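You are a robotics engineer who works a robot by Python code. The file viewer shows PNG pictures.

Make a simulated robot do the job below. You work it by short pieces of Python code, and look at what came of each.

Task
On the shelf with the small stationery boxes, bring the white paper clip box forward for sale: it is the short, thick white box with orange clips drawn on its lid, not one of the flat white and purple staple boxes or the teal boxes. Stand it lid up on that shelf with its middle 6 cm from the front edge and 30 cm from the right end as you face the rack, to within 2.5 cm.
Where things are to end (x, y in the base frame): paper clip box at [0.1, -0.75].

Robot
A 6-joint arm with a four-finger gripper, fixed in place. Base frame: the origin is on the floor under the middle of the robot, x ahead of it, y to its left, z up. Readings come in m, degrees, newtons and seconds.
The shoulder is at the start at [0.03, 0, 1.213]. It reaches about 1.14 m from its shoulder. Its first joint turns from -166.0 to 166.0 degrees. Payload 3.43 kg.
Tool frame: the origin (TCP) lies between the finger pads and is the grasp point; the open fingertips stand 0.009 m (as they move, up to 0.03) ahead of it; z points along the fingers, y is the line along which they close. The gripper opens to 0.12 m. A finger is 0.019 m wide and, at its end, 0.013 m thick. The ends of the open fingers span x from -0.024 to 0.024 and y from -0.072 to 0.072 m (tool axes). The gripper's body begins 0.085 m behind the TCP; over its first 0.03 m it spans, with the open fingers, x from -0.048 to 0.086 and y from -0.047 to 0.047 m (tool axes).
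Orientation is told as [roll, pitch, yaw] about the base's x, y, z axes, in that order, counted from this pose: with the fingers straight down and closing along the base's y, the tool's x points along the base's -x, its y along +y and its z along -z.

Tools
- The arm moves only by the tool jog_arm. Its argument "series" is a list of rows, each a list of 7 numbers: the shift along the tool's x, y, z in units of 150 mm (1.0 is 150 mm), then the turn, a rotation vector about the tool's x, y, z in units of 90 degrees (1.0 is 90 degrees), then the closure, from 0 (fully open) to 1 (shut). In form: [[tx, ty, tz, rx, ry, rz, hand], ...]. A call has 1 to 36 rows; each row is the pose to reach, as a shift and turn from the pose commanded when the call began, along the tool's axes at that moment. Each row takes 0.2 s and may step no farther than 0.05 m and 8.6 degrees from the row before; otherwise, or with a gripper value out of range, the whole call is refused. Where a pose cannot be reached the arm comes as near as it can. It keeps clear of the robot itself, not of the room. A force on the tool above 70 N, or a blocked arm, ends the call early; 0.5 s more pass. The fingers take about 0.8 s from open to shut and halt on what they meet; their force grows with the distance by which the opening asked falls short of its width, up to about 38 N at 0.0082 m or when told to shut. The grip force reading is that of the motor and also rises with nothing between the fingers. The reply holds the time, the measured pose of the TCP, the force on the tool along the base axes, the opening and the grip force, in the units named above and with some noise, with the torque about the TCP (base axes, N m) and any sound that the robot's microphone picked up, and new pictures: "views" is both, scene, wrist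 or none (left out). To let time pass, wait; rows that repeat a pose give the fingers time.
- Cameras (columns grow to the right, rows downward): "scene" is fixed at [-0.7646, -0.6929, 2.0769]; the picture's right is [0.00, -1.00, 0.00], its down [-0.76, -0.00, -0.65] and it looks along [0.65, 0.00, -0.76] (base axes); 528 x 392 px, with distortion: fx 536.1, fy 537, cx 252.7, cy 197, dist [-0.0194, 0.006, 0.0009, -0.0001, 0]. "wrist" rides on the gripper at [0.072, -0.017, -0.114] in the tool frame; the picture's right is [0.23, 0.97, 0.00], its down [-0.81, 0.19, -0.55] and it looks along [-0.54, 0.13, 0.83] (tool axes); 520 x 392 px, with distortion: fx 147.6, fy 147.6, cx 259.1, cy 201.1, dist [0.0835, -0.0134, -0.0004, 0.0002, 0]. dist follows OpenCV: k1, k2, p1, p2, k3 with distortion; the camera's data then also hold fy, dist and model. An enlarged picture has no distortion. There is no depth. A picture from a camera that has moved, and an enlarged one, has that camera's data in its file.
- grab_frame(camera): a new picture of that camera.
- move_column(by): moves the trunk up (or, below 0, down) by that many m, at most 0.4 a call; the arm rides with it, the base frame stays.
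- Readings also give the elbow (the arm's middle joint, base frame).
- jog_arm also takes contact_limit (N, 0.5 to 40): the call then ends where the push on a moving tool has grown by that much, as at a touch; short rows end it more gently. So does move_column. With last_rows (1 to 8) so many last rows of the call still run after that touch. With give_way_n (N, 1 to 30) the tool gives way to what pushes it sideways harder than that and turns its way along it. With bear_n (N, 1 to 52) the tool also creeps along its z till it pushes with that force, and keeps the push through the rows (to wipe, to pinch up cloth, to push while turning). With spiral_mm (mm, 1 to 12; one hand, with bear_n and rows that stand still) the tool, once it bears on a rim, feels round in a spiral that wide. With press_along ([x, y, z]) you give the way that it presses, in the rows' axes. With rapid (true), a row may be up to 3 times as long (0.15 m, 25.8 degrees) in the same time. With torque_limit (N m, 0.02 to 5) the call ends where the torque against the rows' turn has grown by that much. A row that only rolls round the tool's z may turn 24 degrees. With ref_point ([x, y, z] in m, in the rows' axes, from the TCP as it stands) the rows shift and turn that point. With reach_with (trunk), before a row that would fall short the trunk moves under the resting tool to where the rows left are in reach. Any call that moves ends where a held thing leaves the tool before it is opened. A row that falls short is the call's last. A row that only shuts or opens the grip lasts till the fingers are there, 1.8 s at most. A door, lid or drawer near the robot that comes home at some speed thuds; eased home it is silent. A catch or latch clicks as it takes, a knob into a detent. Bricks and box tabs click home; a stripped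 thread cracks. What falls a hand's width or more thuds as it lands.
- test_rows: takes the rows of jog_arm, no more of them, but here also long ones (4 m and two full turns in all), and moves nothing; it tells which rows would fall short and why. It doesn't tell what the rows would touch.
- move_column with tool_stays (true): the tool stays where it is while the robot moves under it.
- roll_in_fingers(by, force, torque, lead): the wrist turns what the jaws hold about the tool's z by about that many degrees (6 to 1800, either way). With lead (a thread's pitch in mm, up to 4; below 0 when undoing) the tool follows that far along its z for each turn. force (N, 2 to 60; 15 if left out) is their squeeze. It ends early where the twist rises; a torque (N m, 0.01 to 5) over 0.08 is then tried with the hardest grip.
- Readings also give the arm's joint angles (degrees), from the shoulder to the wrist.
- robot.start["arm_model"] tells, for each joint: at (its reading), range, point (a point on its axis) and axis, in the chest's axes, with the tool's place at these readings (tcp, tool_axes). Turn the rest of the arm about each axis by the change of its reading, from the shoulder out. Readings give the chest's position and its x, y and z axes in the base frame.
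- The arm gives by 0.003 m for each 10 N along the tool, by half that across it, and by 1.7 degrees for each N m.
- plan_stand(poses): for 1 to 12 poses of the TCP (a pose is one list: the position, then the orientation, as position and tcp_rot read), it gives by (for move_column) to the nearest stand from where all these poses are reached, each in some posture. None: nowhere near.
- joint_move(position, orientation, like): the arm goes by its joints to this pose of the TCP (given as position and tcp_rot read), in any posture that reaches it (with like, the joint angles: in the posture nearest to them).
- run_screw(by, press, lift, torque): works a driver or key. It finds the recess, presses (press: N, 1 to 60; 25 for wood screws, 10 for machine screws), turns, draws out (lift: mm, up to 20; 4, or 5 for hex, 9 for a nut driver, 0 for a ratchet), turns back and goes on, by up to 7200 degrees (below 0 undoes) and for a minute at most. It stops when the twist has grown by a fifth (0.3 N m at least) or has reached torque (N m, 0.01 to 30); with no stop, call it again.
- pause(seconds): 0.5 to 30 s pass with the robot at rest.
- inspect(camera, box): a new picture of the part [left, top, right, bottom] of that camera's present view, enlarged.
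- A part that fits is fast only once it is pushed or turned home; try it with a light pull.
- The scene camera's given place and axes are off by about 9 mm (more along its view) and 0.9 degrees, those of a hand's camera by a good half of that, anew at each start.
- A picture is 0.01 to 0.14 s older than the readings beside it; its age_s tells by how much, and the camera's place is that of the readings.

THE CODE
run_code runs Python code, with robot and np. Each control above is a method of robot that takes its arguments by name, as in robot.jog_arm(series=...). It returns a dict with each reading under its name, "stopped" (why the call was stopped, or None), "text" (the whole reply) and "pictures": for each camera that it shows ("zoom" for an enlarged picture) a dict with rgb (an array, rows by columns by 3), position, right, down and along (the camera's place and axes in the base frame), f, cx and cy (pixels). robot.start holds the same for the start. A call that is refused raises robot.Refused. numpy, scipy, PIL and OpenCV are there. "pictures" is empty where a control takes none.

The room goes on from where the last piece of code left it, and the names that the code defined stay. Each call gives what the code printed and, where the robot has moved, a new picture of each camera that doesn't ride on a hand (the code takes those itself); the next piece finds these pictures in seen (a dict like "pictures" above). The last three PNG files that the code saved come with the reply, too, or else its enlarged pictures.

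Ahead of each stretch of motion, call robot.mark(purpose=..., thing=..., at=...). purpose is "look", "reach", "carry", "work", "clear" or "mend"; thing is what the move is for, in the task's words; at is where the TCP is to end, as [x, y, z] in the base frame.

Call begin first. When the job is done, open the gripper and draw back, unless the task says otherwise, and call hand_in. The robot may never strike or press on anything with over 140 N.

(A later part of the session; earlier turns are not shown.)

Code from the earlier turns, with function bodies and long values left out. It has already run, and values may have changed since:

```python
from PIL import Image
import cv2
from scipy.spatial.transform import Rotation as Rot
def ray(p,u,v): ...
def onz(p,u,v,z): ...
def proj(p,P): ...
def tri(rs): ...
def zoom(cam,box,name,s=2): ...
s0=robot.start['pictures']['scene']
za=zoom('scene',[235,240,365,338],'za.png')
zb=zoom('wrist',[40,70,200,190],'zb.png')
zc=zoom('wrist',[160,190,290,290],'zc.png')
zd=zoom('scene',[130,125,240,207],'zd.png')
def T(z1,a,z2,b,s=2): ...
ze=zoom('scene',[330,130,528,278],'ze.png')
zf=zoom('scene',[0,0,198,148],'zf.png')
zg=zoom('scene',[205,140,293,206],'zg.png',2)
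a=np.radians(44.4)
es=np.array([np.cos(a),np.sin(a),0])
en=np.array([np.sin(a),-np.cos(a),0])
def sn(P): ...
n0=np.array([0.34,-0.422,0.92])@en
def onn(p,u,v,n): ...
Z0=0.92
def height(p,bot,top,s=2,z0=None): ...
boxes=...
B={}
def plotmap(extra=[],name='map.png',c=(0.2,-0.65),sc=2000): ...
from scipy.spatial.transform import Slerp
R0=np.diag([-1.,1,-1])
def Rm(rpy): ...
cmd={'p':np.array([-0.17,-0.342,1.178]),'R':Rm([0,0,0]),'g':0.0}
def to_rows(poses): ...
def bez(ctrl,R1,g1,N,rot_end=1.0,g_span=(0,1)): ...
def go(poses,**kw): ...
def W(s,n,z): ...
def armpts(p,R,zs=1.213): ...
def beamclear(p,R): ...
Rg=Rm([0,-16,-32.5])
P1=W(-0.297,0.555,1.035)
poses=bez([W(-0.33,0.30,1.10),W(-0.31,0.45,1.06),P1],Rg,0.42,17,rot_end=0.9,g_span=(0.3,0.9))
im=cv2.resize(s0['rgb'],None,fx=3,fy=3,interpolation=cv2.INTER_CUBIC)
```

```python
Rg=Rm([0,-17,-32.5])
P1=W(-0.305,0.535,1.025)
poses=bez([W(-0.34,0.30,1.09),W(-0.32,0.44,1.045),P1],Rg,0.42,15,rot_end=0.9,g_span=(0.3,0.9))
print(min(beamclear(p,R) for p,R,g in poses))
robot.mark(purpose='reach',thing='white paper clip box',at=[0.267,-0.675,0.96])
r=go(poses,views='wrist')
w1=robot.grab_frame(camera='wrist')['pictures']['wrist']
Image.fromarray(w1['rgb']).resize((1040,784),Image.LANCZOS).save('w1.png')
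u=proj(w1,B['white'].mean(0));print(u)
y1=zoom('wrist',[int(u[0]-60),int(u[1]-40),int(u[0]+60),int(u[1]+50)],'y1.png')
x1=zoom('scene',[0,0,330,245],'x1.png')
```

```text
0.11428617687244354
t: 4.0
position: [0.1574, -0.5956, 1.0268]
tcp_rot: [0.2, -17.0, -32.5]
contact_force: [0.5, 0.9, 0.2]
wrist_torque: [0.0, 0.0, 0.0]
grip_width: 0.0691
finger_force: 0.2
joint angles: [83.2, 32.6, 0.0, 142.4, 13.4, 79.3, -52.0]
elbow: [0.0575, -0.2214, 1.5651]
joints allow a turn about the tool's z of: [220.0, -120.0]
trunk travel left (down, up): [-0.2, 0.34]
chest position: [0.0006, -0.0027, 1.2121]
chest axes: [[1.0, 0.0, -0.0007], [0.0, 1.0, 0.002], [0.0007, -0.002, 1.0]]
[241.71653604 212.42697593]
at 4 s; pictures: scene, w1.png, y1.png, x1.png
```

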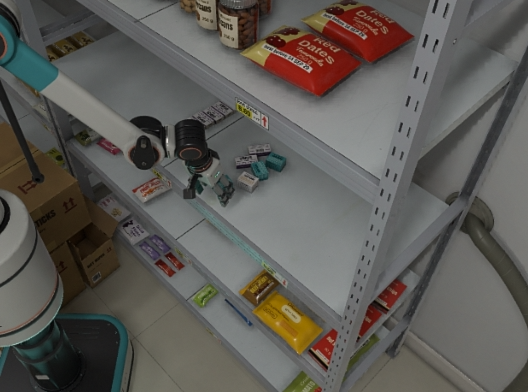

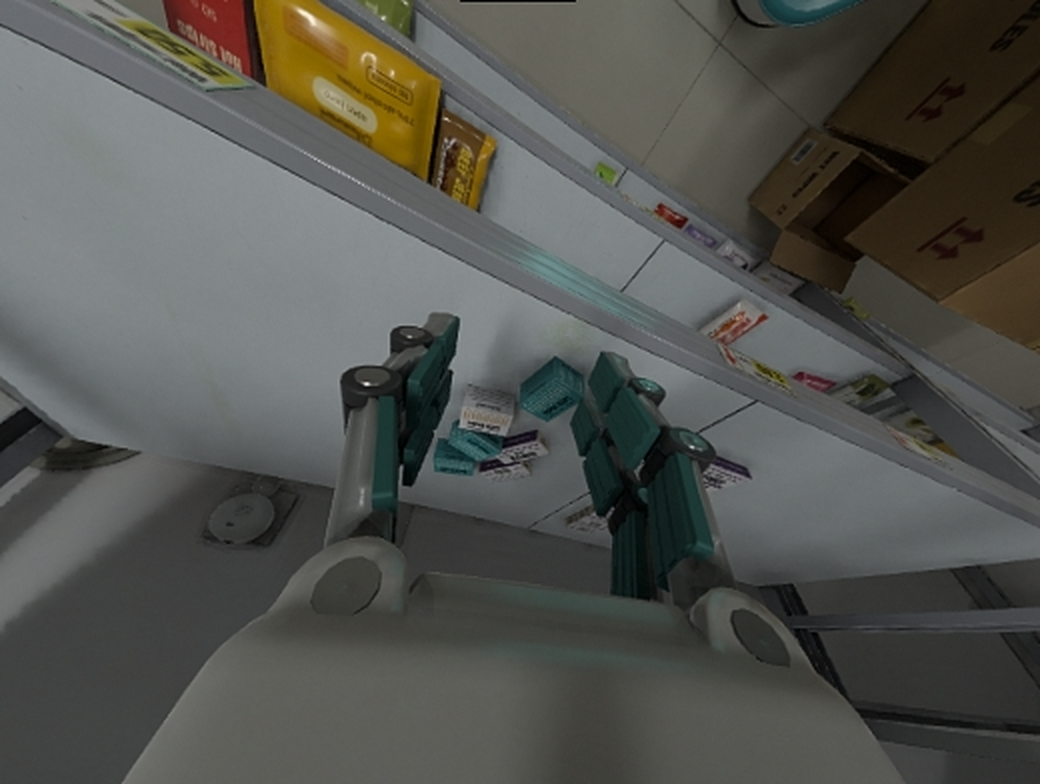

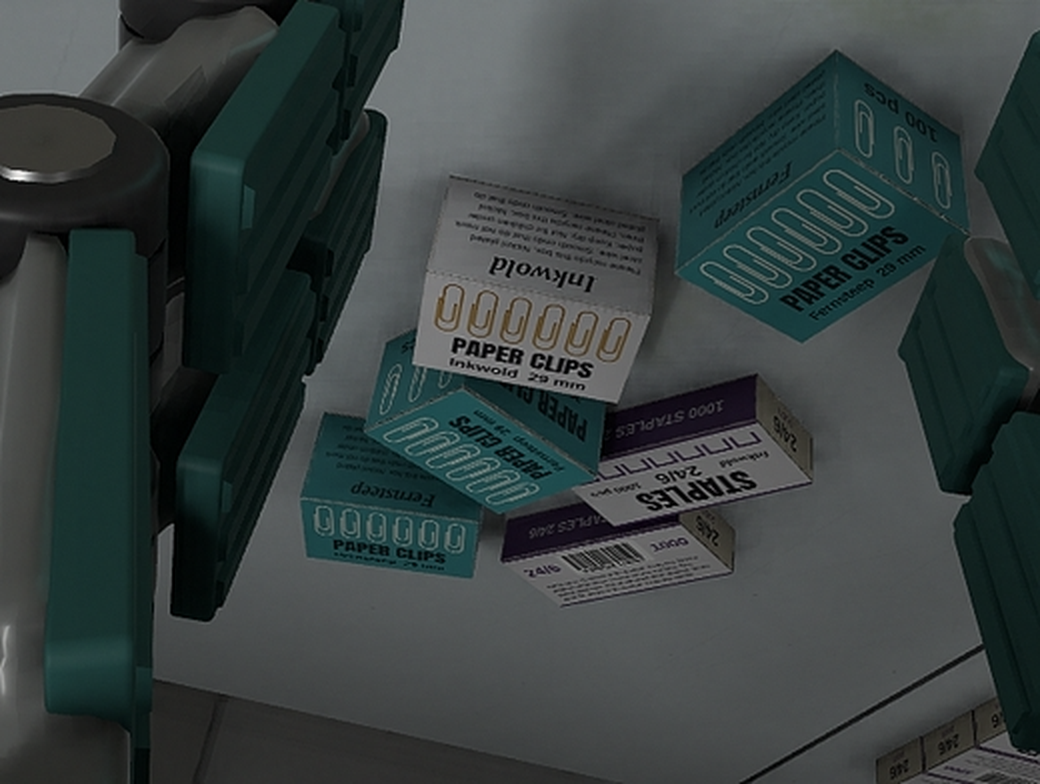

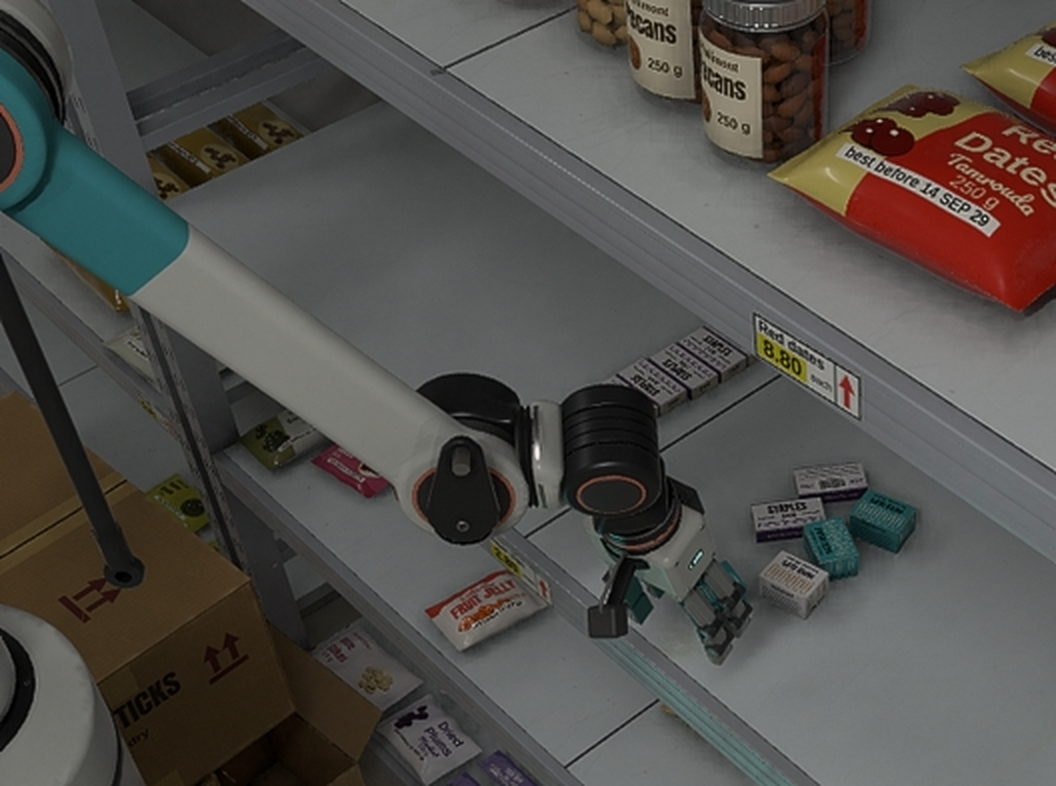

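```python
st1=r
y2=zoom('wrist',[10,0,150,105],'y2.png')
y3=zoom('wrist',[330,140,450,230],'y3.png')
x2=zoom('scene',[165,150,253,216],'x2.png')
```

```text
at 4 s; pictures: y2.png, y3.png, x2.png
```

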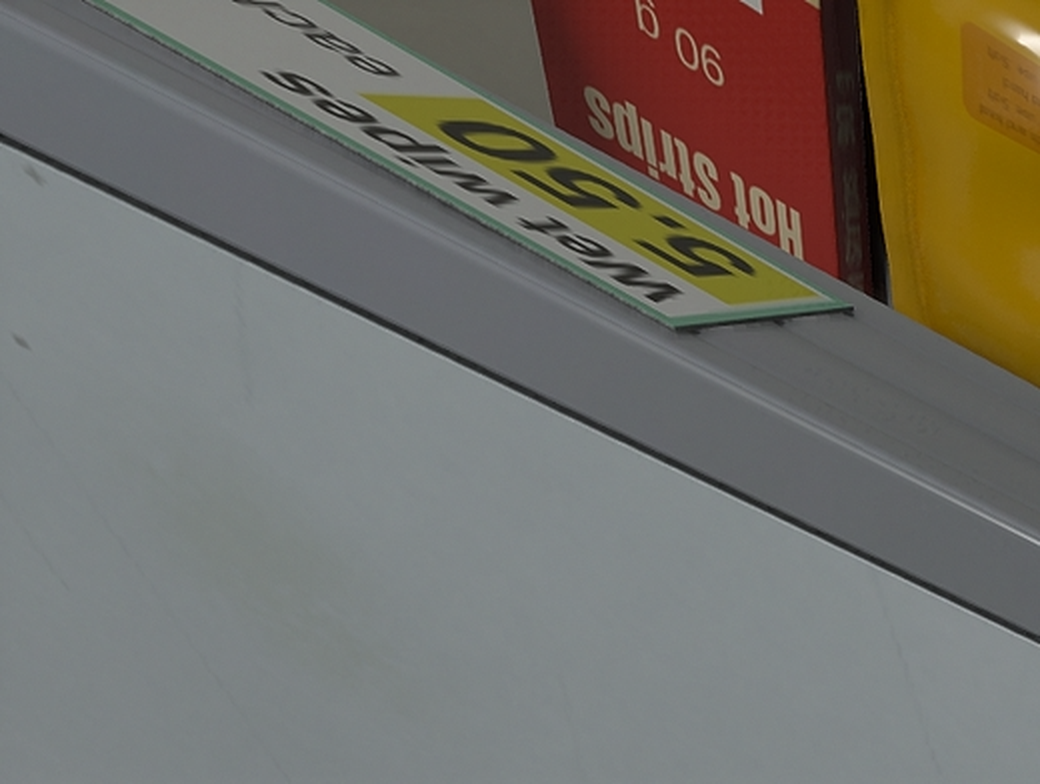

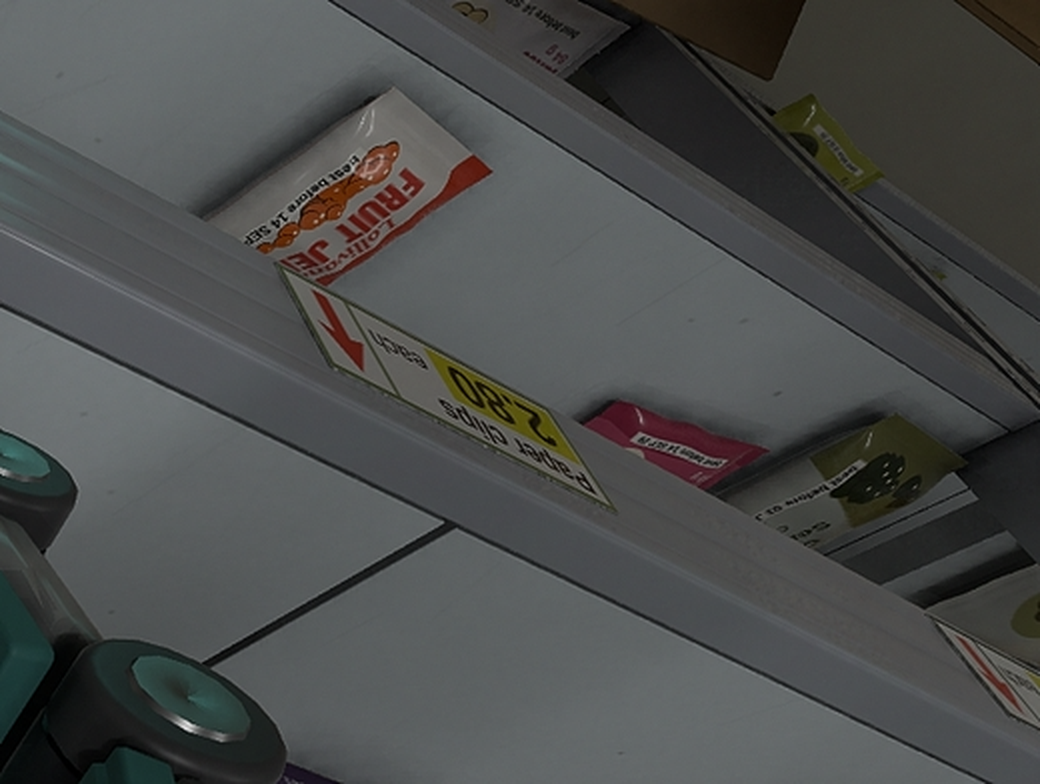

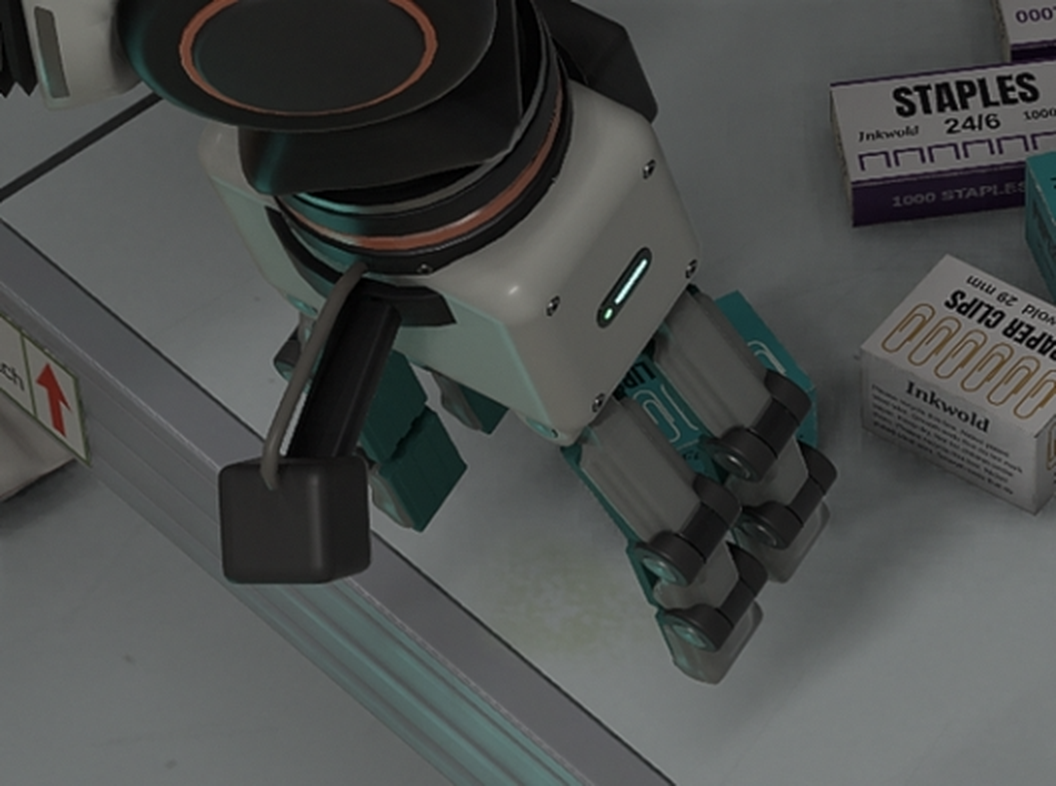

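```python
y4=zoom('wrist',[185,140,335,253],'y4.png')
print({a:b for a,b in y4.items() if a!='rgb'})
print({a:b for a,b in y1.items() if a!='rgb'})
print({a:b for a,b in w1.items() if a!='rgb'})
```

```text
{'position': array([ 0.0617, -0.5536,  1.1142]), 'right': array([ 0.3372,  0.9393, -0.0644]), 'down': array([ 0.6196, -0.1698,  0.7663]), 'along': array([ 0.7089, -0.2983, -0.6392]), 'f': 517.6, 'cx': 257.0, 'cy': 211.2, 'age_s': 0.04}
{'position': array([ 0.0617, -0.5536,  1.1142]), 'right': array([ 0.3372,  0.9393, -0.0644]), 'down': array([ 0.6196, -0.1698,  0.7663]), 'along': array([ 0.7089, -0.2983, -0.6392]), 'f': 649.7, 'cx': 336.6, 'cy': 127.3, 'age_s': 0.04}
{'position': array([ 0.0617, -0.5536,  1.1142]), 'right': array([ 0.3372,  0.9393, -0.0644]), 'down': array([ 0.6196, -0.1698,  0.7663]), 'along': array([ 0.7089, -0.2983, -0.6392]), 'f': 147.6, 'cx': 259.1, 'cy': 201.1, 'fy': 147.6, 'dist': array([ 0.0835, -0.0134, -0.0004,  0.0002,  0.    ]), 'model': 'radial', 'age_s': 0.04}
at 4 s; pictures: y4.png
```

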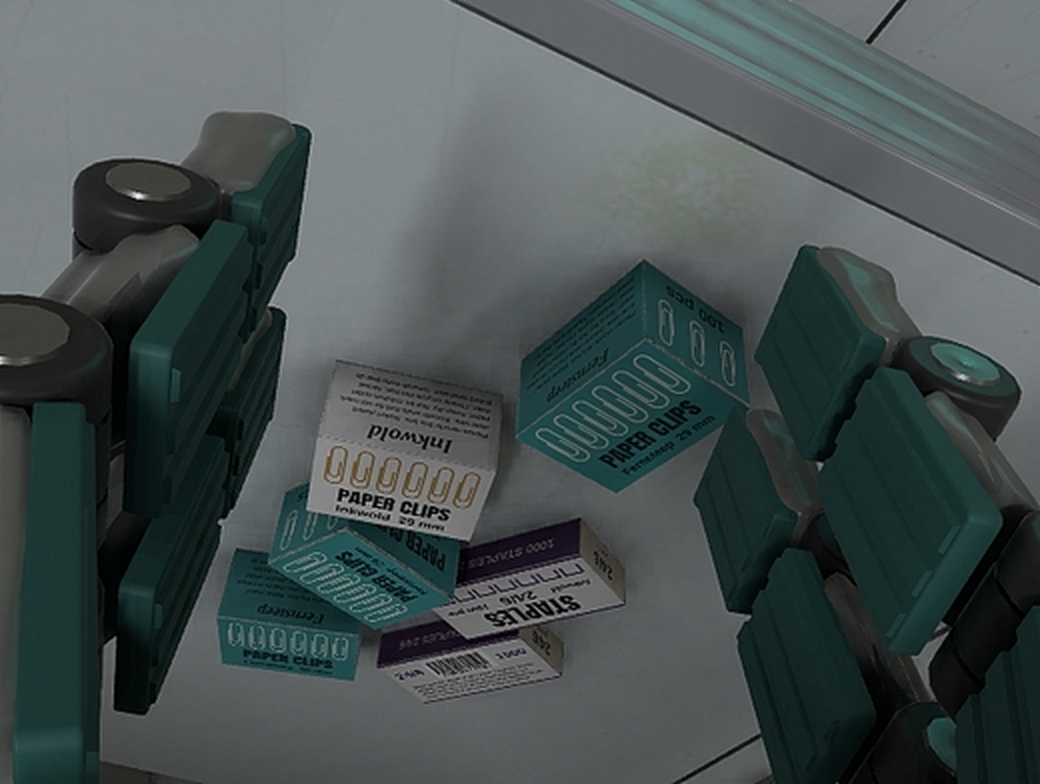

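```python
from scipy.optimize import least_squares
def pose_of(r): return np.array(r['position']),Rm(r['tcp_rot'])
def camR(p):
    M=np.array([p['right'],p['down'],p['along']]).T; U,_,Vt=np.linalg.svd(M); return U@Vt
def nrm(p,uv,s=2): # normalised coords of a pixel in an s-times resized picture
    return np.array([((uv[0]+0.5)/s-0.5-p['cx'])/p['f'],((uv[1]+0.5)/s-0.5-p['cy'])/p['f']])
obs={}
def add(name,*l):
    for p,uv in zip(l[::2],l[1::2]):
        obs.setdefault(name,[]).append((p,nrm(p,uv),np.allclose(p['position'],s0['position'])))
add('wt_mm',zg,(559,550),y1,(427,268)); add('wt_pm',zg,(384,468),y1,(650,308)); add('wt_pp',zg,(471,373),y1,(622,403)); add('wt_mp',zg,(647,458),y1,(413,366))
add('wb_mm',zg,(560,634),y1,(451,176)); add('wb_pm',zg,(386,549),y1,(658,219))
add('At0',zg,(261,408),y1,(803,342));add('At1',zg,(340,505),y1,(677,272));add('At2',zg,(158,587),y1,(842,150));add('At3',zg,(78,490),y1,(968,237))
add('Ab2',zg,(161,668),y1,(836,49));add('Ab1',zg,(342,586),y1,(683,178))
add('Bt0',zg,(693,244),y1,(499,513));add('Bt1',zg,(759,388),y1,(364,430));add('Bt2',zg,(614,421),y1,(464,387));add('Bt3',zg,(549,277),y1,(598,474))
add('Ct0',zg,(797,141),y1,(472,577));add('Ct1',zg,(975,213),y1,(306,556));add('Ct2',zg,(904,307),y1,(301,497));add('Ct3',zg,(724,234),y1,(481,519));add('Cb2',zg,(902,387),y1,(324,413))
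add('S0',zg,(354,201),y1,(812,483));add('S1',zg,(617,174),y1,(616,527));add('S3',zg,(375,303),y1,(762,417));add('Sb3',zg,(378,346),y1,(756,374))
add('wetTL',za,(226,148),zb,(386,685),y2,(675,328));add('wetBL',za,(217,195),zb,(457,660),y2,(852,306))
add('wetTR',za,(434,341),zb,(160,477));add('wetBR',za,(421,390),zb,(251,461))
add('wp1',za,(143,575),zb,(838,530));add('wp2',za,(716,720),zb,(483,361))
add('clTL',zd,(208,384),zc,(478,580),y3,(616,511));add('clTR',zd,(394,545),zc,(360,485),y3,(332,369));add('clBR',zd,(405,614),zc,(377,433),y3,(276,262));add('clBL',zd,(218,452),zc,(490,528),y3,(550,410))
add('seam',zd,(323,405),zc,(401,569),y3,(452,524))
add('jel1',zd,(19,623),zc,(705,391),y3,(493,172));add('jel2',zd,(128,747),zc,(661,331),y3,(394,87))
add('stTR',zf,(641,732),zc,(652,719),y3,(1010,716));add('stBR',zf,(649,774),zc,(659,670),y3,(929,615))
p1,R1=pose_of(st1)
hw=0.0691/2
tips=[(y4,(309,128),(0.024,-hw)),(y4,(295,253),(0.005,-hw)),(y4,(285,310),(-0.005,-hw)),(y4,(273,418),(-0.024,-hw)),
(y4,(801,246),(0.024,hw)),(y4,(755,358),(0.005,hw)),(y4,(732,408),(-0.005,hw)),(y4,(694,498),(-0.024,hw)),
(x2,(421,531),(0.024,hw)),(x2,(467,467),(0.005,hw)),(x2,(491,433),(-0.005,hw))]
def cam(p,x):
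    sc=np.allclose(p['position'],s0['position']); d=x[0:6] if sc else x[6:12]
    R=camR(p); return np.array(p['position'])+R@d[:3], R@Rot.from_rotvec(d[3:]).as_matrix()
def solve(usetips=True,verbose=True):
    names=list(obs)
    X0=[]
    for n in names:
        X0.append(tri([(np.array(p['position']),(lambda d:d/np.linalg.norm(d))(camR(p)@np.r_[q,1])) for p,q,sc in obs[n]])[0])
    pics={}
    for n in names:
        for p,q,sc in obs[n]: pics[id(p)]=p
    for p,_,_ in tips: pics[id(p)]=p
    def res(x):
        C={k:cam(p,x) for k,p in pics.items()}
        r=[x[0:3]/np.array([.006,.006,.012]),x[3:6]/np.radians(.6),x[6:9]/.004,x[9:12]/np.radians(.4),[(x[12]-0.025)/0.01,x[13]/0.002]]
        X=x[14:].reshape(-1,3)
        for n,P in zip(names,X):
            for p,q,sc in obs[n]:
                o,R=C[id(p)]; c=R.T@(P-o); r.append((c[:2]/c[2]-q)/(0.0004 if sc else 0.0025))
        if usetips:
            for p,uv,(tx,ty) in tips:
                P=p1+R1@np.array([tx,ty+np.sign(ty)*x[13],x[12]]); o,R=C[id(p)]; c=R.T@(P-o)
                r.append((c[:2]/c[2]-nrm(p,uv))/(0.001 if p is x2 else 0.007))
        return np.concatenate(r)
    s=least_squares(res,np.r_[np.zeros(12),0.025,0,np.ravel(X0)],loss='soft_l1',x_scale=0.01)
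    x=s.x; X=dict(zip(names,x[14:].reshape(-1,3)))
    if verbose:
        print('cost',s.cost,len(s.fun),'scene',x[:3].round(4),np.degrees(x[3:6]).round(2),'wrist',x[6:9].round(4),np.degrees(x[9:12]).round(2),'tip',x[12:14].round(4))
        print('white top',np.mean([X[k] for k in('wt_mm','wt_pm','wt_pp','wt_mp')],0).round(4),'bottoms',[X[k][2].round(4) for k in('wb_mm','wb_pm','Ab2','Ab1','Cb2','Sb3','seam')])
    return x,X,s
x_,X_,s_=solve(False)
xc,X,s_=solve(True)
print(s_.fun[-22:].round(1))
for k in X: print(k,X[k].round(4),sn(X[k]).round(4))
```

```text
cost 11.87097131453525 196 scene [ 0.0058 -0.0021 -0.0151] [ 0.11  0.22 -0.5 ] wrist [-0.0019  0.0044  0.0037] [-0.15  0.12 -0.26] tip [0.025 0.   ]
white top [ 0.2882 -0.6852  0.9353] bottoms [np.float64(0.9058), np.float64(0.9072), np.float64(0.9047), np.float64(0.9068), np.float64(0.9071), np.float64(0.907), np.float64(0.906)]
cost 14.412736343560297 218 scene [ 0.0126 -0.0009 -0.0123] [-0.06 -0.09 -0.71] wrist [-0.004  -0.0007  0.0015] [ 0.04  0.46 -0.45] tip [0.0244 0.0005]
white top [ 0.2824 -0.6834  0.9324] bottoms [np.float64(0.9031), np.float64(0.9044), np.float64(0.9022), np.float64(0.9041), np.float64(0.9038), np.float64(0.904), np.float64(0.9038)]
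[ 0.4 -0.4 -0.2  0.   0.   0.5 -0.3  0.   0.4 -0.5  0.  -0.4 -0.   0.2
 -0.3  0.6 -0.1  0.5  0.1  0.1  0.2 -0.1]
wt_mm [ 0.2523 -0.6947  0.9332] [-0.3058  0.6729  0.9332]
wt_pm [ 0.2801 -0.6516  0.9315] [-0.2558  0.6615  0.9315]
wt_pp [ 0.3131 -0.6717  0.9318] [-0.2463  0.699   0.9318]
wt_mp [ 0.2841 -0.7156  0.9331] [-0.2977  0.7101  0.9331]
wb_mm [ 0.2526 -0.6951  0.9031] [-0.3058  0.6733  0.9031]
wb_pm [ 0.2784 -0.6515  0.9044] [-0.2569  0.6603  0.9044]
At0 [ 0.299  -0.6206  0.9325] [-0.2206  0.6526  0.9325]
At1 [ 0.2681 -0.6412  0.9316] [-0.2571  0.6457  0.9316]
At2 [ 0.2439 -0.5981  0.928 ] [-0.2442  0.598   0.928 ]
At3 [ 0.2686 -0.5776  0.935 ] [-0.2122  0.6006  0.935 ]
Ab2 [ 0.2401 -0.598   0.9022] [-0.2468  0.5952  0.9022]
Ab1 [ 0.2664 -0.6411  0.9041] [-0.2582  0.6445  0.9041]
Bt0 [ 0.3577 -0.7266  0.9327] [-0.2529  0.7694  0.9327]
Bt1 [ 0.3083 -0.7431  0.9328] [-0.2997  0.7466  0.9328]
Bt2 [ 0.2962 -0.7075  0.9329] [-0.2833  0.7127  0.9329]
Bt3 [ 0.3458 -0.6907  0.9319] [-0.2362  0.7354  0.9319]
Ct0 [ 0.395  -0.7533  0.9325] [-0.2448  0.8146  0.9325]
Ct1 [ 0.3692 -0.7981  0.9334] [-0.2946  0.8285  0.9334]
Ct2 [ 0.3361 -0.7795  0.9333] [-0.3052  0.792   0.9333]
Ct3 [ 0.3622 -0.7346  0.9316] [-0.2551  0.7783  0.9316]
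Cb2 [ 0.3365 -0.7803  0.9038] [-0.3055  0.7929  0.9038]
S0 [ 0.3839 -0.6401  0.9194] [-0.1736  0.7259  0.9194]
S1 [ 0.3966 -0.7071  0.9185] [-0.2114  0.7827  0.9185]
S3 [ 0.3517 -0.6464  0.9157] [-0.201   0.7079  0.9157]
Sb3 [ 0.3477 -0.6471  0.904 ] [-0.2043  0.7057  0.904 ]
wetTL [ 0.029  -0.7276  0.8982] [-0.4884  0.5401  0.8982]
wetBL [ 0.0316 -0.7247  0.8649] [-0.4845  0.5399  0.8649]
wetTR [-0.0384 -0.7948  0.8892] [-0.5836  0.541   0.8892]
wetBR [-0.0369 -0.7925  0.8558] [-0.5809  0.5404  0.8558]
wp1 [ 0.059  -0.7013  0.5503] [-0.4486  0.5423  0.5503]
wp2 [ 0.0016 -0.9251  0.548 ] [-0.6461  0.6621  0.548 ]
clTL [ 0.3695 -0.3847  0.8929] [-0.0052  0.5334  0.8929]
clTR [ 0.3022 -0.4524  0.893 ] [-0.1006  0.5346  0.893 ]
clBR [ 0.3023 -0.4523  0.8588] [-0.1005  0.5347  0.8588]
clBL [ 0.3717 -0.3831  0.8582] [-0.0025  0.5338  0.8582]
seam [ 0.3508 -0.4252  0.9038] [-0.0469  0.5492  0.9038]
jel1 [ 0.5699 -0.2338  0.5441] [0.2436 0.5658 0.5441]
jel2 [ 0.5039 -0.2874  0.5474] [0.1589 0.5579 0.5474]
stTR [ 0.4875 -0.2655  0.8938] [0.1625 0.5308 0.8938]
stBR [ 0.4875 -0.2644  0.8591] [0.1633 0.53   0.8591]
at 4 s; pictures: none, as the robot has not moved
```

```python
def corr(p):
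    o,R=cam(p,xc); q=dict(p); q['position']=o; q['right'],q['down'],q['along']=R.T; return q
print('upper beam bottom',sn(onn(corr(ze),0,245/2,0.541)),sn(onn(corr(zf),636/2,165/2,0.535)))
Cw=np.mean([X[k] for k in('wt_mm','wt_pm','wt_pp','wt_mp')],0)
yaw=-33.1; vv=np.array([np.cos(np.radians(yaw)),np.sin(np.radians(yaw)),0]); uu=np.array([-vv[1],vv[0],0])
Rg=Rm([0,-12,yaw])
G=np.array([Cw[0],Cw[1],0.938])+0.002*vv
H=G-Rg[:,2]*0.044
poses=bez([H-Rg[:,2]*0.02-0.02*vv,H],Rg,0.455,9)
for p,R,g in poses: print(sn(p).round(3),round(g,2),round(beamclear(p,R),3))
print(robot.test_rows(series=to_rows(poses))['text'])
```

```text
upper beam bottom [-0.65502615  0.541       1.35108354] [0.02856585 0.535      1.34544067]
[-0.303  0.544  1.023] 0.42 0.111
[-0.301  0.559  1.02 ] 0.43 0.108
[-0.297  0.577  1.016] 0.43 0.108
[-0.293  0.598  1.011] 0.44 0.112
[-0.29   0.619  1.005] 0.44 0.106
[-0.286  0.64   0.999] 0.44 0.095
[-0.282  0.658  0.993] 0.45 0.085
[-0.28   0.671  0.986] 0.45 0.08
[-0.278  0.679  0.981] 0.46 0.078
every row is in reach
at 4 s; pictures: scene
```

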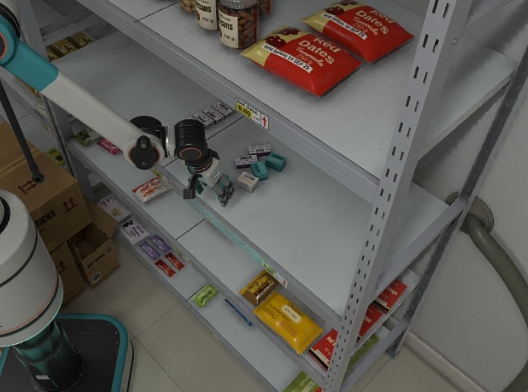

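```python
robot.mark(purpose='reach',thing='white paper clip box',at=[float(v) for v in G])
st2=go(poses)
y5=zoom('wrist',[185,130,335,243],'y5.png')
x3=zoom('scene',[200,135,288,201],'x3.png')
x4=zoom('scene',[60,40,330,240],'x4.png')
```

```text
t: 6.4
position: [0.2779, -0.6802, 0.9803]
tcp_rot: [0.0, -12.0, -32.9]
contact_force: [-0.1, 0.3, 0.3]
wrist_torque: [0.03, 0.02, 0.03]
grip_width: 0.0658
finger_force: 0.1
joint angles: [72.6, 47.9, 0.0, 135.0, 7.8, 80.6, -40.4]
elbow: [0.12, -0.2941, 1.4944]
joints allow a turn about the tool's z of: [210.0, -130.0]
trunk travel left (down, up): [-0.2, 0.34]
chest position: [0.0023, -0.0035, 1.2126]
chest axes: [[1.0, 0.0, -0.0014], [0.0, 1.0, 0.0027], [0.0014, -0.0027, 1.0]]
at 6 s; pictures: scene, y5.png, x3.png, x4.png
```

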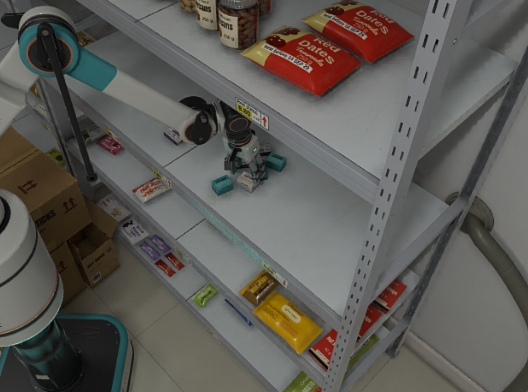

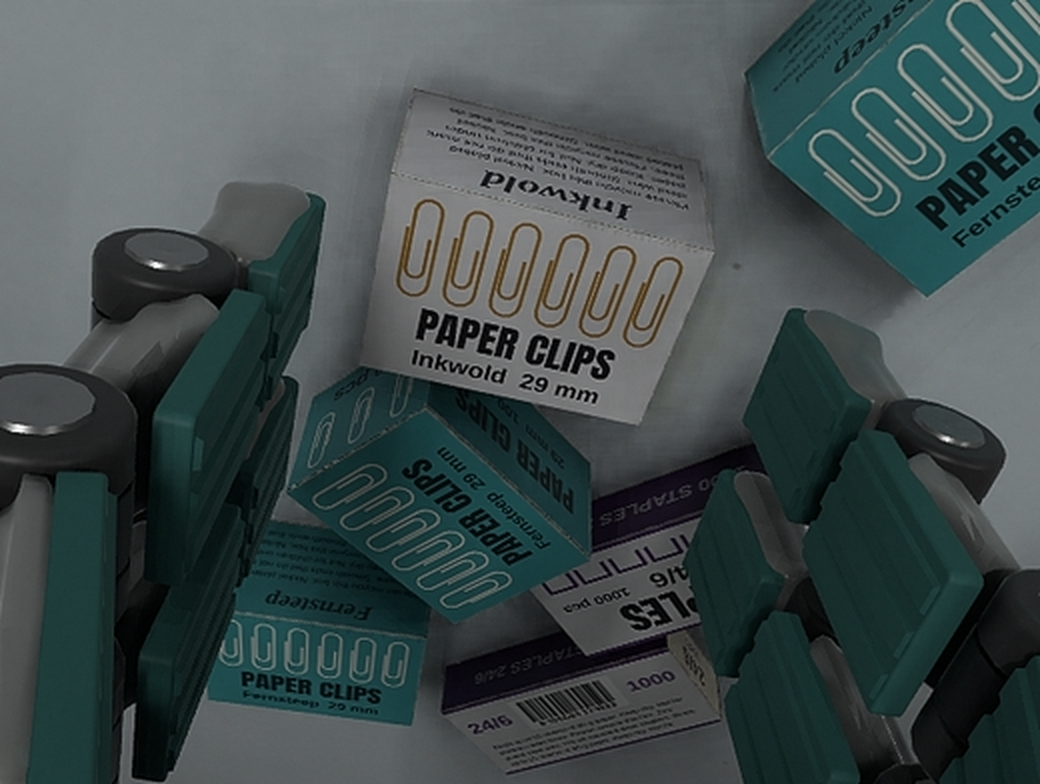

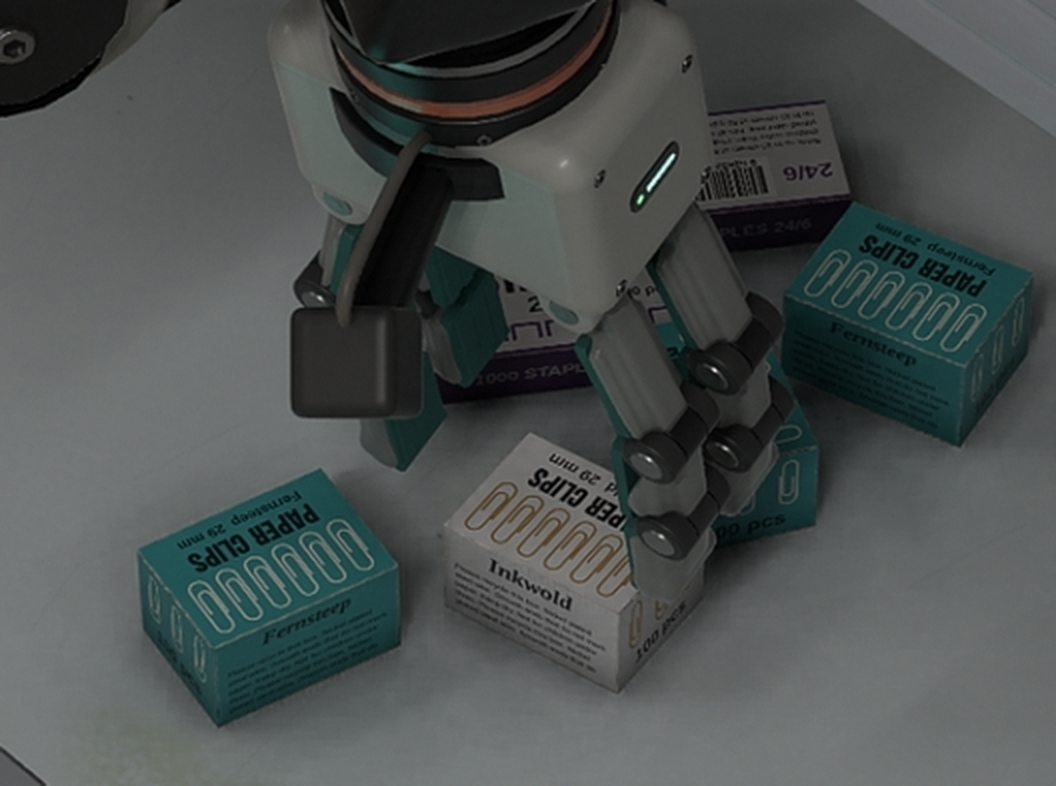

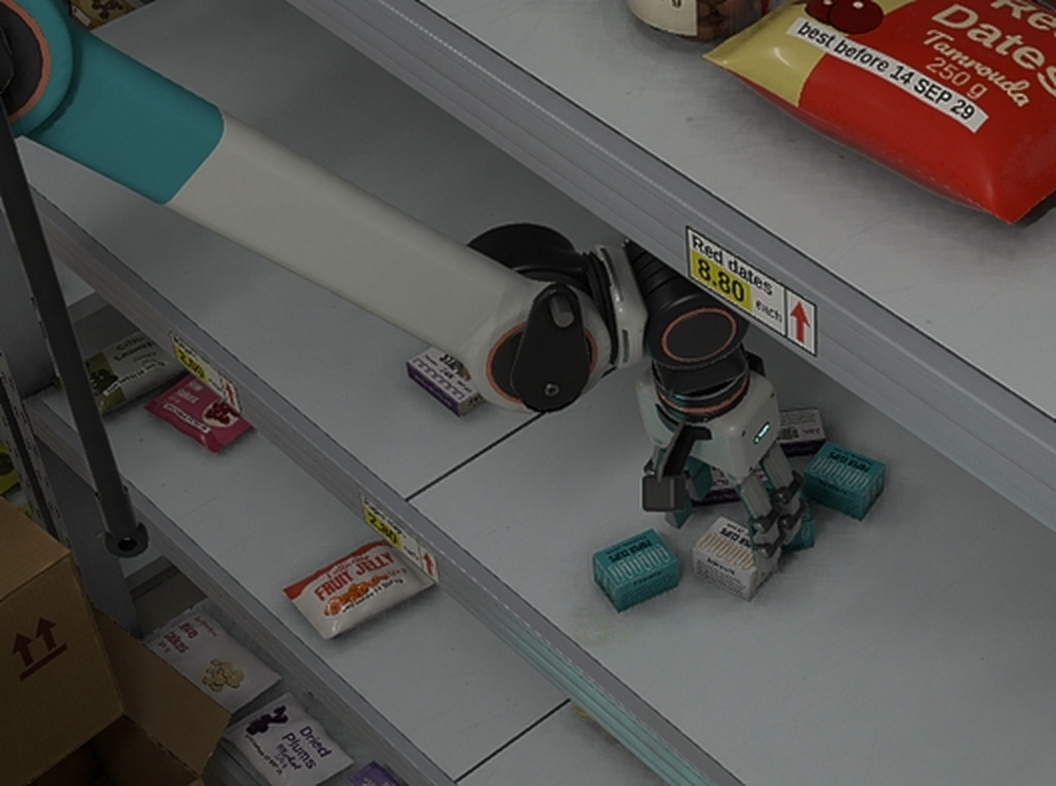

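```python
for k,uv in dict(wt_mm=(391,173),wt_pm=(714,250),wt_pp=(639,425),wt_mp=(360,365),wb_mm=(414,88),wb_pm=(698,160),At0=(926,296),At1=(768,155),Ab1=(746,74),Bt0=(455,624),Bt1=(288,489),Bt2=(427,405),Bt3=(590,556),Ct0=(412,725),Ct3=(427,641)).items(): add(k,y5,uv)
xc,X,s_=solve(True)
p2,R2=pose_of(st2)
Cw=np.mean([X[k] for k in('wt_mm','wt_pm','wt_pp','wt_mp')],0)
for k in ('wt_mm','wt_pm','wt_pp','wt_mp','At0','At1','Bt1','Bt2'):
    d=X[k]-Cw; print(k,round(d@uu,4),round(d@vv,4),round(X[k][2],4))
print('G old rel',(G-Cw)@uu,(G-Cw)@vv, 'meas-cmd',p2-cmd['p'])
# check fingertip model in this view
for (tx,ty),uv in [((0.024,-1),(323,197)),((0.024,1),(788,309)),((0.005,1),(743,420)),((-0.024,1),(684,558))]:
    P=p2+R2@np.array([tx,ty*(0.0329+xc[13]),xc[12]]); print((proj(corr(y5),P)*2+0.5).round(),uv)
for (tx,ty),uv in [((0.024,1),(403,471)),((0.005,1),(445,414)),((-0.005,1),(467,387)),((-0.024,1),(507,335))]:
    P=p2+R2@np.array([tx,ty*(0.0329+xc[13]),xc[12]]); print((proj(corr(x3),P)*2+0.5).round(),uv)
```

```text
cost 23.663111049241202 248 scene [ 0.0027  0.001  -0.0143] [-0.06  0.41 -0.75] wrist [-0.0025 -0.0032  0.0088] [ 0.07  0.01 -0.49] tip [ 0.0284 -0.0006]
white top [ 0.2871 -0.6872  0.9245] bottoms [np.float64(0.8956), np.float64(0.8949), np.float64(0.8923), np.float64(0.8953), np.float64(0.896), np.float64(0.8951), np.float64(0.8958)]
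wt_mm -0.0263 -0.0198 0.9259
wt_pm 0.0261 -0.0185 0.9226
wt_pp 0.0263 0.0194 0.9241
wt_mp -0.0262 0.019 0.9253
At0 0.0623 -0.0202 0.9239
At1 0.0273 -0.0368 0.9249
Bt1 -0.0361 0.0548 0.9249
Bt2 -0.0128 0.0247 0.9253
G old rel 0.0006428176206607414 -0.004036351236562605 meas-cmd [ 0.00148862 -0.00069023 -0.00073849]
[341. 183.] (323, 197)
[806. 295.] (788, 309)
[756. 412.] (743, 420)
[691. 563.] (684, 558)
[395. 474.] (403, 471)
[438. 417.] (445, 414)
[461. 387.] (467, 387)
[503. 331.] (507, 335)
at 6 s; pictures: none, as the robot has not moved
```

```python
p0,R0_=pose_of(robot.start)
for p,(pp,RR) in ((zb,(p0,R0_)),(zc,(p0,R0_)),(y1,(p1,R1)),(y4,(p1,R1)),(y5,(p2,R2))):
    print((RR.T@(p['position']-pp)).round(4),Rot.from_matrix(RR.T@camR(p)).as_rotvec(degrees=True).round(2), p['position'])
stops=[(p0,R0_),(p1,R1),(p2,R2)]
Mt=R1.T@(y1['position']-p1); MR=R1.T@camR(y1)
def stopof(p): return int(np.argmin([np.linalg.norm(pp+RR@Mt-p['position']) for pp,RR in stops]))
tips2=[(p,uv,t,1,0.0691/2) for p,uv,t in [(a,b,(c[0],np.sign(c[1]))) for a,b,c in tips]]
tips2+=[(y5,uv,t,2,0.0655/2) for t,uv in [((0.024,-1),(323,197)),((0.005,-1),(308,322)),((-0.005,-1),(297,379)),((0.024,1),(788,309)),((0.005,1),(743,420)),((-0.005,1),(722,470)),((-0.024,1),(684,558))]]
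tips2+=[(x3,uv,t,2,0.0655/2) for t,uv in [((0.024,1),(403,471)),((0.005,1),(445,414)),((-0.005,1),(467,387)),((-0.024,1),(507,335))]]
def solve2():
    names=list(obs); pics={id(p):p for n in names for p,_,_ in obs[n]}; pics.update({id(t[0]):t[0] for t in tips2})
    ns=len(stops); o0=16+6*ns
    def tool(x,i):
        d=x[16+6*i:22+6*i]; return stops[i][0]+d[:3], Rot.from_rotvec(d[3:]).as_matrix()@stops[i][1]
    def cam2(p,x):
        if np.allclose(p['position'],s0['position']): return cam(p,x)
        pp,RR=tool(x,stopof(p)); R=RR@MR
        return pp+RR@Mt+R@x[6:9], R@Rot.from_rotvec(x[9:12]).as_matrix()
    def res(x):
        C={k:cam2(p,x) for k,p in pics.items()}; TT=[tool(x,i) for i in range(ns)]
        r=[x[0:3]/np.array([.006,.006,.012]),x[3:6]/np.radians(.6),x[6:9]/.004,x[9:12]/np.radians(.4),[(x[12]-0.025)/0.01,x[13]/0.001,x[14]/0.001,x[15]/0.001]]
        for i in range(ns): r+= [x[16+6*i:19+6*i]/0.001,x[19+6*i:22+6*i]/np.radians(0.2)]
        XX=dict(zip(names,x[o0:].reshape(-1,3)))
        for n,P in XX.items():
            for p,q,sc in obs[n]:
                o,R=C[id(p)]; c=R.T@(P-o); r.append((c[:2]/c[2]-q)/(0.0003 if sc else 0.002))
        zb_=np.array([XX[k][2] for k in('wb_mm','wb_pm','Ab2','Ab1','Cb2','Sb3','seam')]); r.append((zb_-zb_.mean())/0.0007)
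        for p,uv,(tx,sg),i,h in tips2:
            P=TT[i][0]+TT[i][1]@np.array([tx+np.sign(tx)*(x[14] if abs(tx)>0.01 else x[15]),sg*(h+x[13]),x[12]]); o,R=C[id(p)]; c=R.T@(P-o)
            r.append((c[:2]/c[2]-nrm(p,uv))/(0.0006 if np.allclose(p['position'],s0['position']) else 0.005))
        return np.concatenate(r)
    s=least_squares(res,np.r_[np.zeros(12),0.025,0,0,0,np.zeros(6*ns),np.ravel([X[n] for n in names])],loss='soft_l1',x_scale=0.01)
    x=s.x; XX=dict(zip(names,x[o0:].reshape(-1,3)))
    print('cost',s.cost,len(s.fun),'scene',x[:3].round(4),np.degrees(x[3:6]).round(2),'wrist',x[6:9].round(4),np.degrees(x[9:12]).round(2),'tip',x[12:16].round(4))
    print('stops',[(x[16+6*i:19+6*i].round(4),np.degrees(x[19+6*i:22+6*i]).round(2)) for i in range(ns)])
    print('bottoms',[round(float(XX[k][2]),4) for k in('wb_mm','wb_pm','Ab2','Ab1','Cb2','Sb3','seam')])
    return x,XX,s,cam2,tool
x2c,X2,s_,cam2,toolf=solve2()
Cw=np.mean([X2[k] for k in('wt_mm','wt_pm','wt_pp','wt_mp')],0); print(Cw)
for k in ('wt_mm','wt_pm','wt_pp','wt_mp','At0','At1','Bt1','Bt2'):
    d=X2[k]-Cw; print(k,round(d@uu,4),round(d@vv,4),round(X2[k][2],4))
print(s_.fun[-44:].round(1))
print('G old rel',(G-Cw)@uu,(G-Cw)@vv, 'true-cmd',toolf(x2c,2)[0]-cmd['p'])
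```

```text
[ 0.0729 -0.0176 -0.1148] [-28.25 -22.38  74.39] [-0.2428 -0.3597  1.2927]
[ 0.0729 -0.0176 -0.1148] [-28.25 -22.38  74.39] [-0.2428 -0.3597  1.2927]
[ 0.0732 -0.0156 -0.1138] [-28.31 -22.45  74.38] [ 0.0617 -0.5536  1.1142]
[ 0.0732 -0.0156 -0.1138] [-28.31 -22.45  74.38] [ 0.0617 -0.5536  1.1142]
[ 0.0723 -0.0178 -0.1153] [-28.44 -22.41  74.3 ] [ 0.1887 -0.6437  1.078 ]
cost 24.999623239836225 297 scene [ 0.0076 -0.0013 -0.0159] [-0.08  0.13 -0.55] wrist [-0.0033  0.      0.002 ] [ 0.13  0.19 -0.33] tip [ 0.0239  0.0002 -0.0009 -0.0003]
stops [(array([ 0.0002,  0.0003, -0.0003]), array([ 0.05, -0.05, -0.  ])), (array([ 0.0003,  0.0001, -0.0003]), array([0.05, 0.02, 0.02])), (array([-0.0006, -0.0003,  0.0005]), array([-0.03,  0.07,  0.02]))]
bottoms [0.9023, 0.9023, 0.9023, 0.9024, 0.9024, 0.9024, 0.9024]
[ 0.28371053 -0.68446026  0.93121676]
wt_mm -0.0261 -0.0196 0.9324
wt_pm 0.026 -0.0186 0.9298
wt_pp 0.0261 0.0191 0.931
wt_mp -0.026 0.0191 0.9316
At0 0.0618 -0.0203 0.9313
At1 0.0272 -0.0366 0.9319
Bt1 -0.036 0.0547 0.9312
Bt2 -0.0128 0.0246 0.9318
[ 0.3  0.1 -0.3  0.1  0.2  0.2 -0.2 -0.9  0.1 -0.4 -0.1 -0.7  0.1 -0.5
 -0.  -0.2  0.2  0.3 -0.   0.2 -0.3  0.5  0.1  0.4 -0.4  0.3  0.1  0.4
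  0.4 -0.1  0.2 -0.1  0.1  0.2 -0.   0.9  0.3 -0.2  0.3  0.1  0.1 -0.2
  0.4 -1. ]
G old rel 0.00016104745333883196 0.00033000695403727516 true-cmd [ 0.00093164 -0.00098975 -0.00022051]
at 6 s; pictures: none, as the robot has not moved
```

```python
G=np.array([G[0],G[1],0.936])
robot.mark(purpose='reach',thing='white paper clip box',at=[float(v) for v in G])
r=go(bez([G],Rg,cmd['g'],5),contact_limit=6)
if r['stopped'] is None:
    st3=go([(cmd['p'],cmd['R'],0.605)])
y6=zoom('wrist',[185,130,335,243],'y6.png')
x5=zoom('scene',[200,145,288,211],'x5.png')
```

```text
t: 8.7
position: [0.2856, -0.6846, 0.9358]
tcp_rot: [0.0, -12.1, -32.9]
contact_force: [-0.1, 0.4, 0.4]
wrist_torque: [-0.03, 0.04, 0.04]
grip_width: 0.0658
finger_force: 0.2
joint angles: [72.1, 52.9, 0.0, 138.6, 7.7, 80.5, -39.9]
elbow: [0.13, -0.3145, 1.4697]
joints allow a turn about the tool's z of: [210.0, -130.0]
trunk travel left (down, up): [-0.2, 0.34]
chest position: [0.0025, -0.0037, 1.2126]
chest axes: [[1.0, 0.0, -0.0014], [0.0, 1.0, 0.0028], [0.0014, -0.0028, 1.0]]
t: 9.2
position: [0.2847, -0.6844, 0.936]
tcp_rot: [-0.1, -12.0, -32.9]
contact_force: [-0.6, -0.1, 0.7]
mean force: [-0.13, -0.25, 0.86]
wrist_torque: [0.02, 0.0, 0.0]
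grip_width: 0.0508
finger_force: 11.5
joint angles: [72.1, 52.9, 0.0, 138.5, 7.6, 80.5, -39.9]
elbow: [0.13, -0.3145, 1.4697]
joints allow a turn about the tool's z of: [210.0, -130.0]
trunk travel left (down, up): [-0.2, 0.34]
chest position: [0.0024, -0.0036, 1.2126]
chest axes: [[1.0, 0.0, -0.0014], [0.0, 1.0, 0.0027], [0.0014, -0.0027, 1.0]]
at 9 s; pictures: scene, y6.png, x5.png
```

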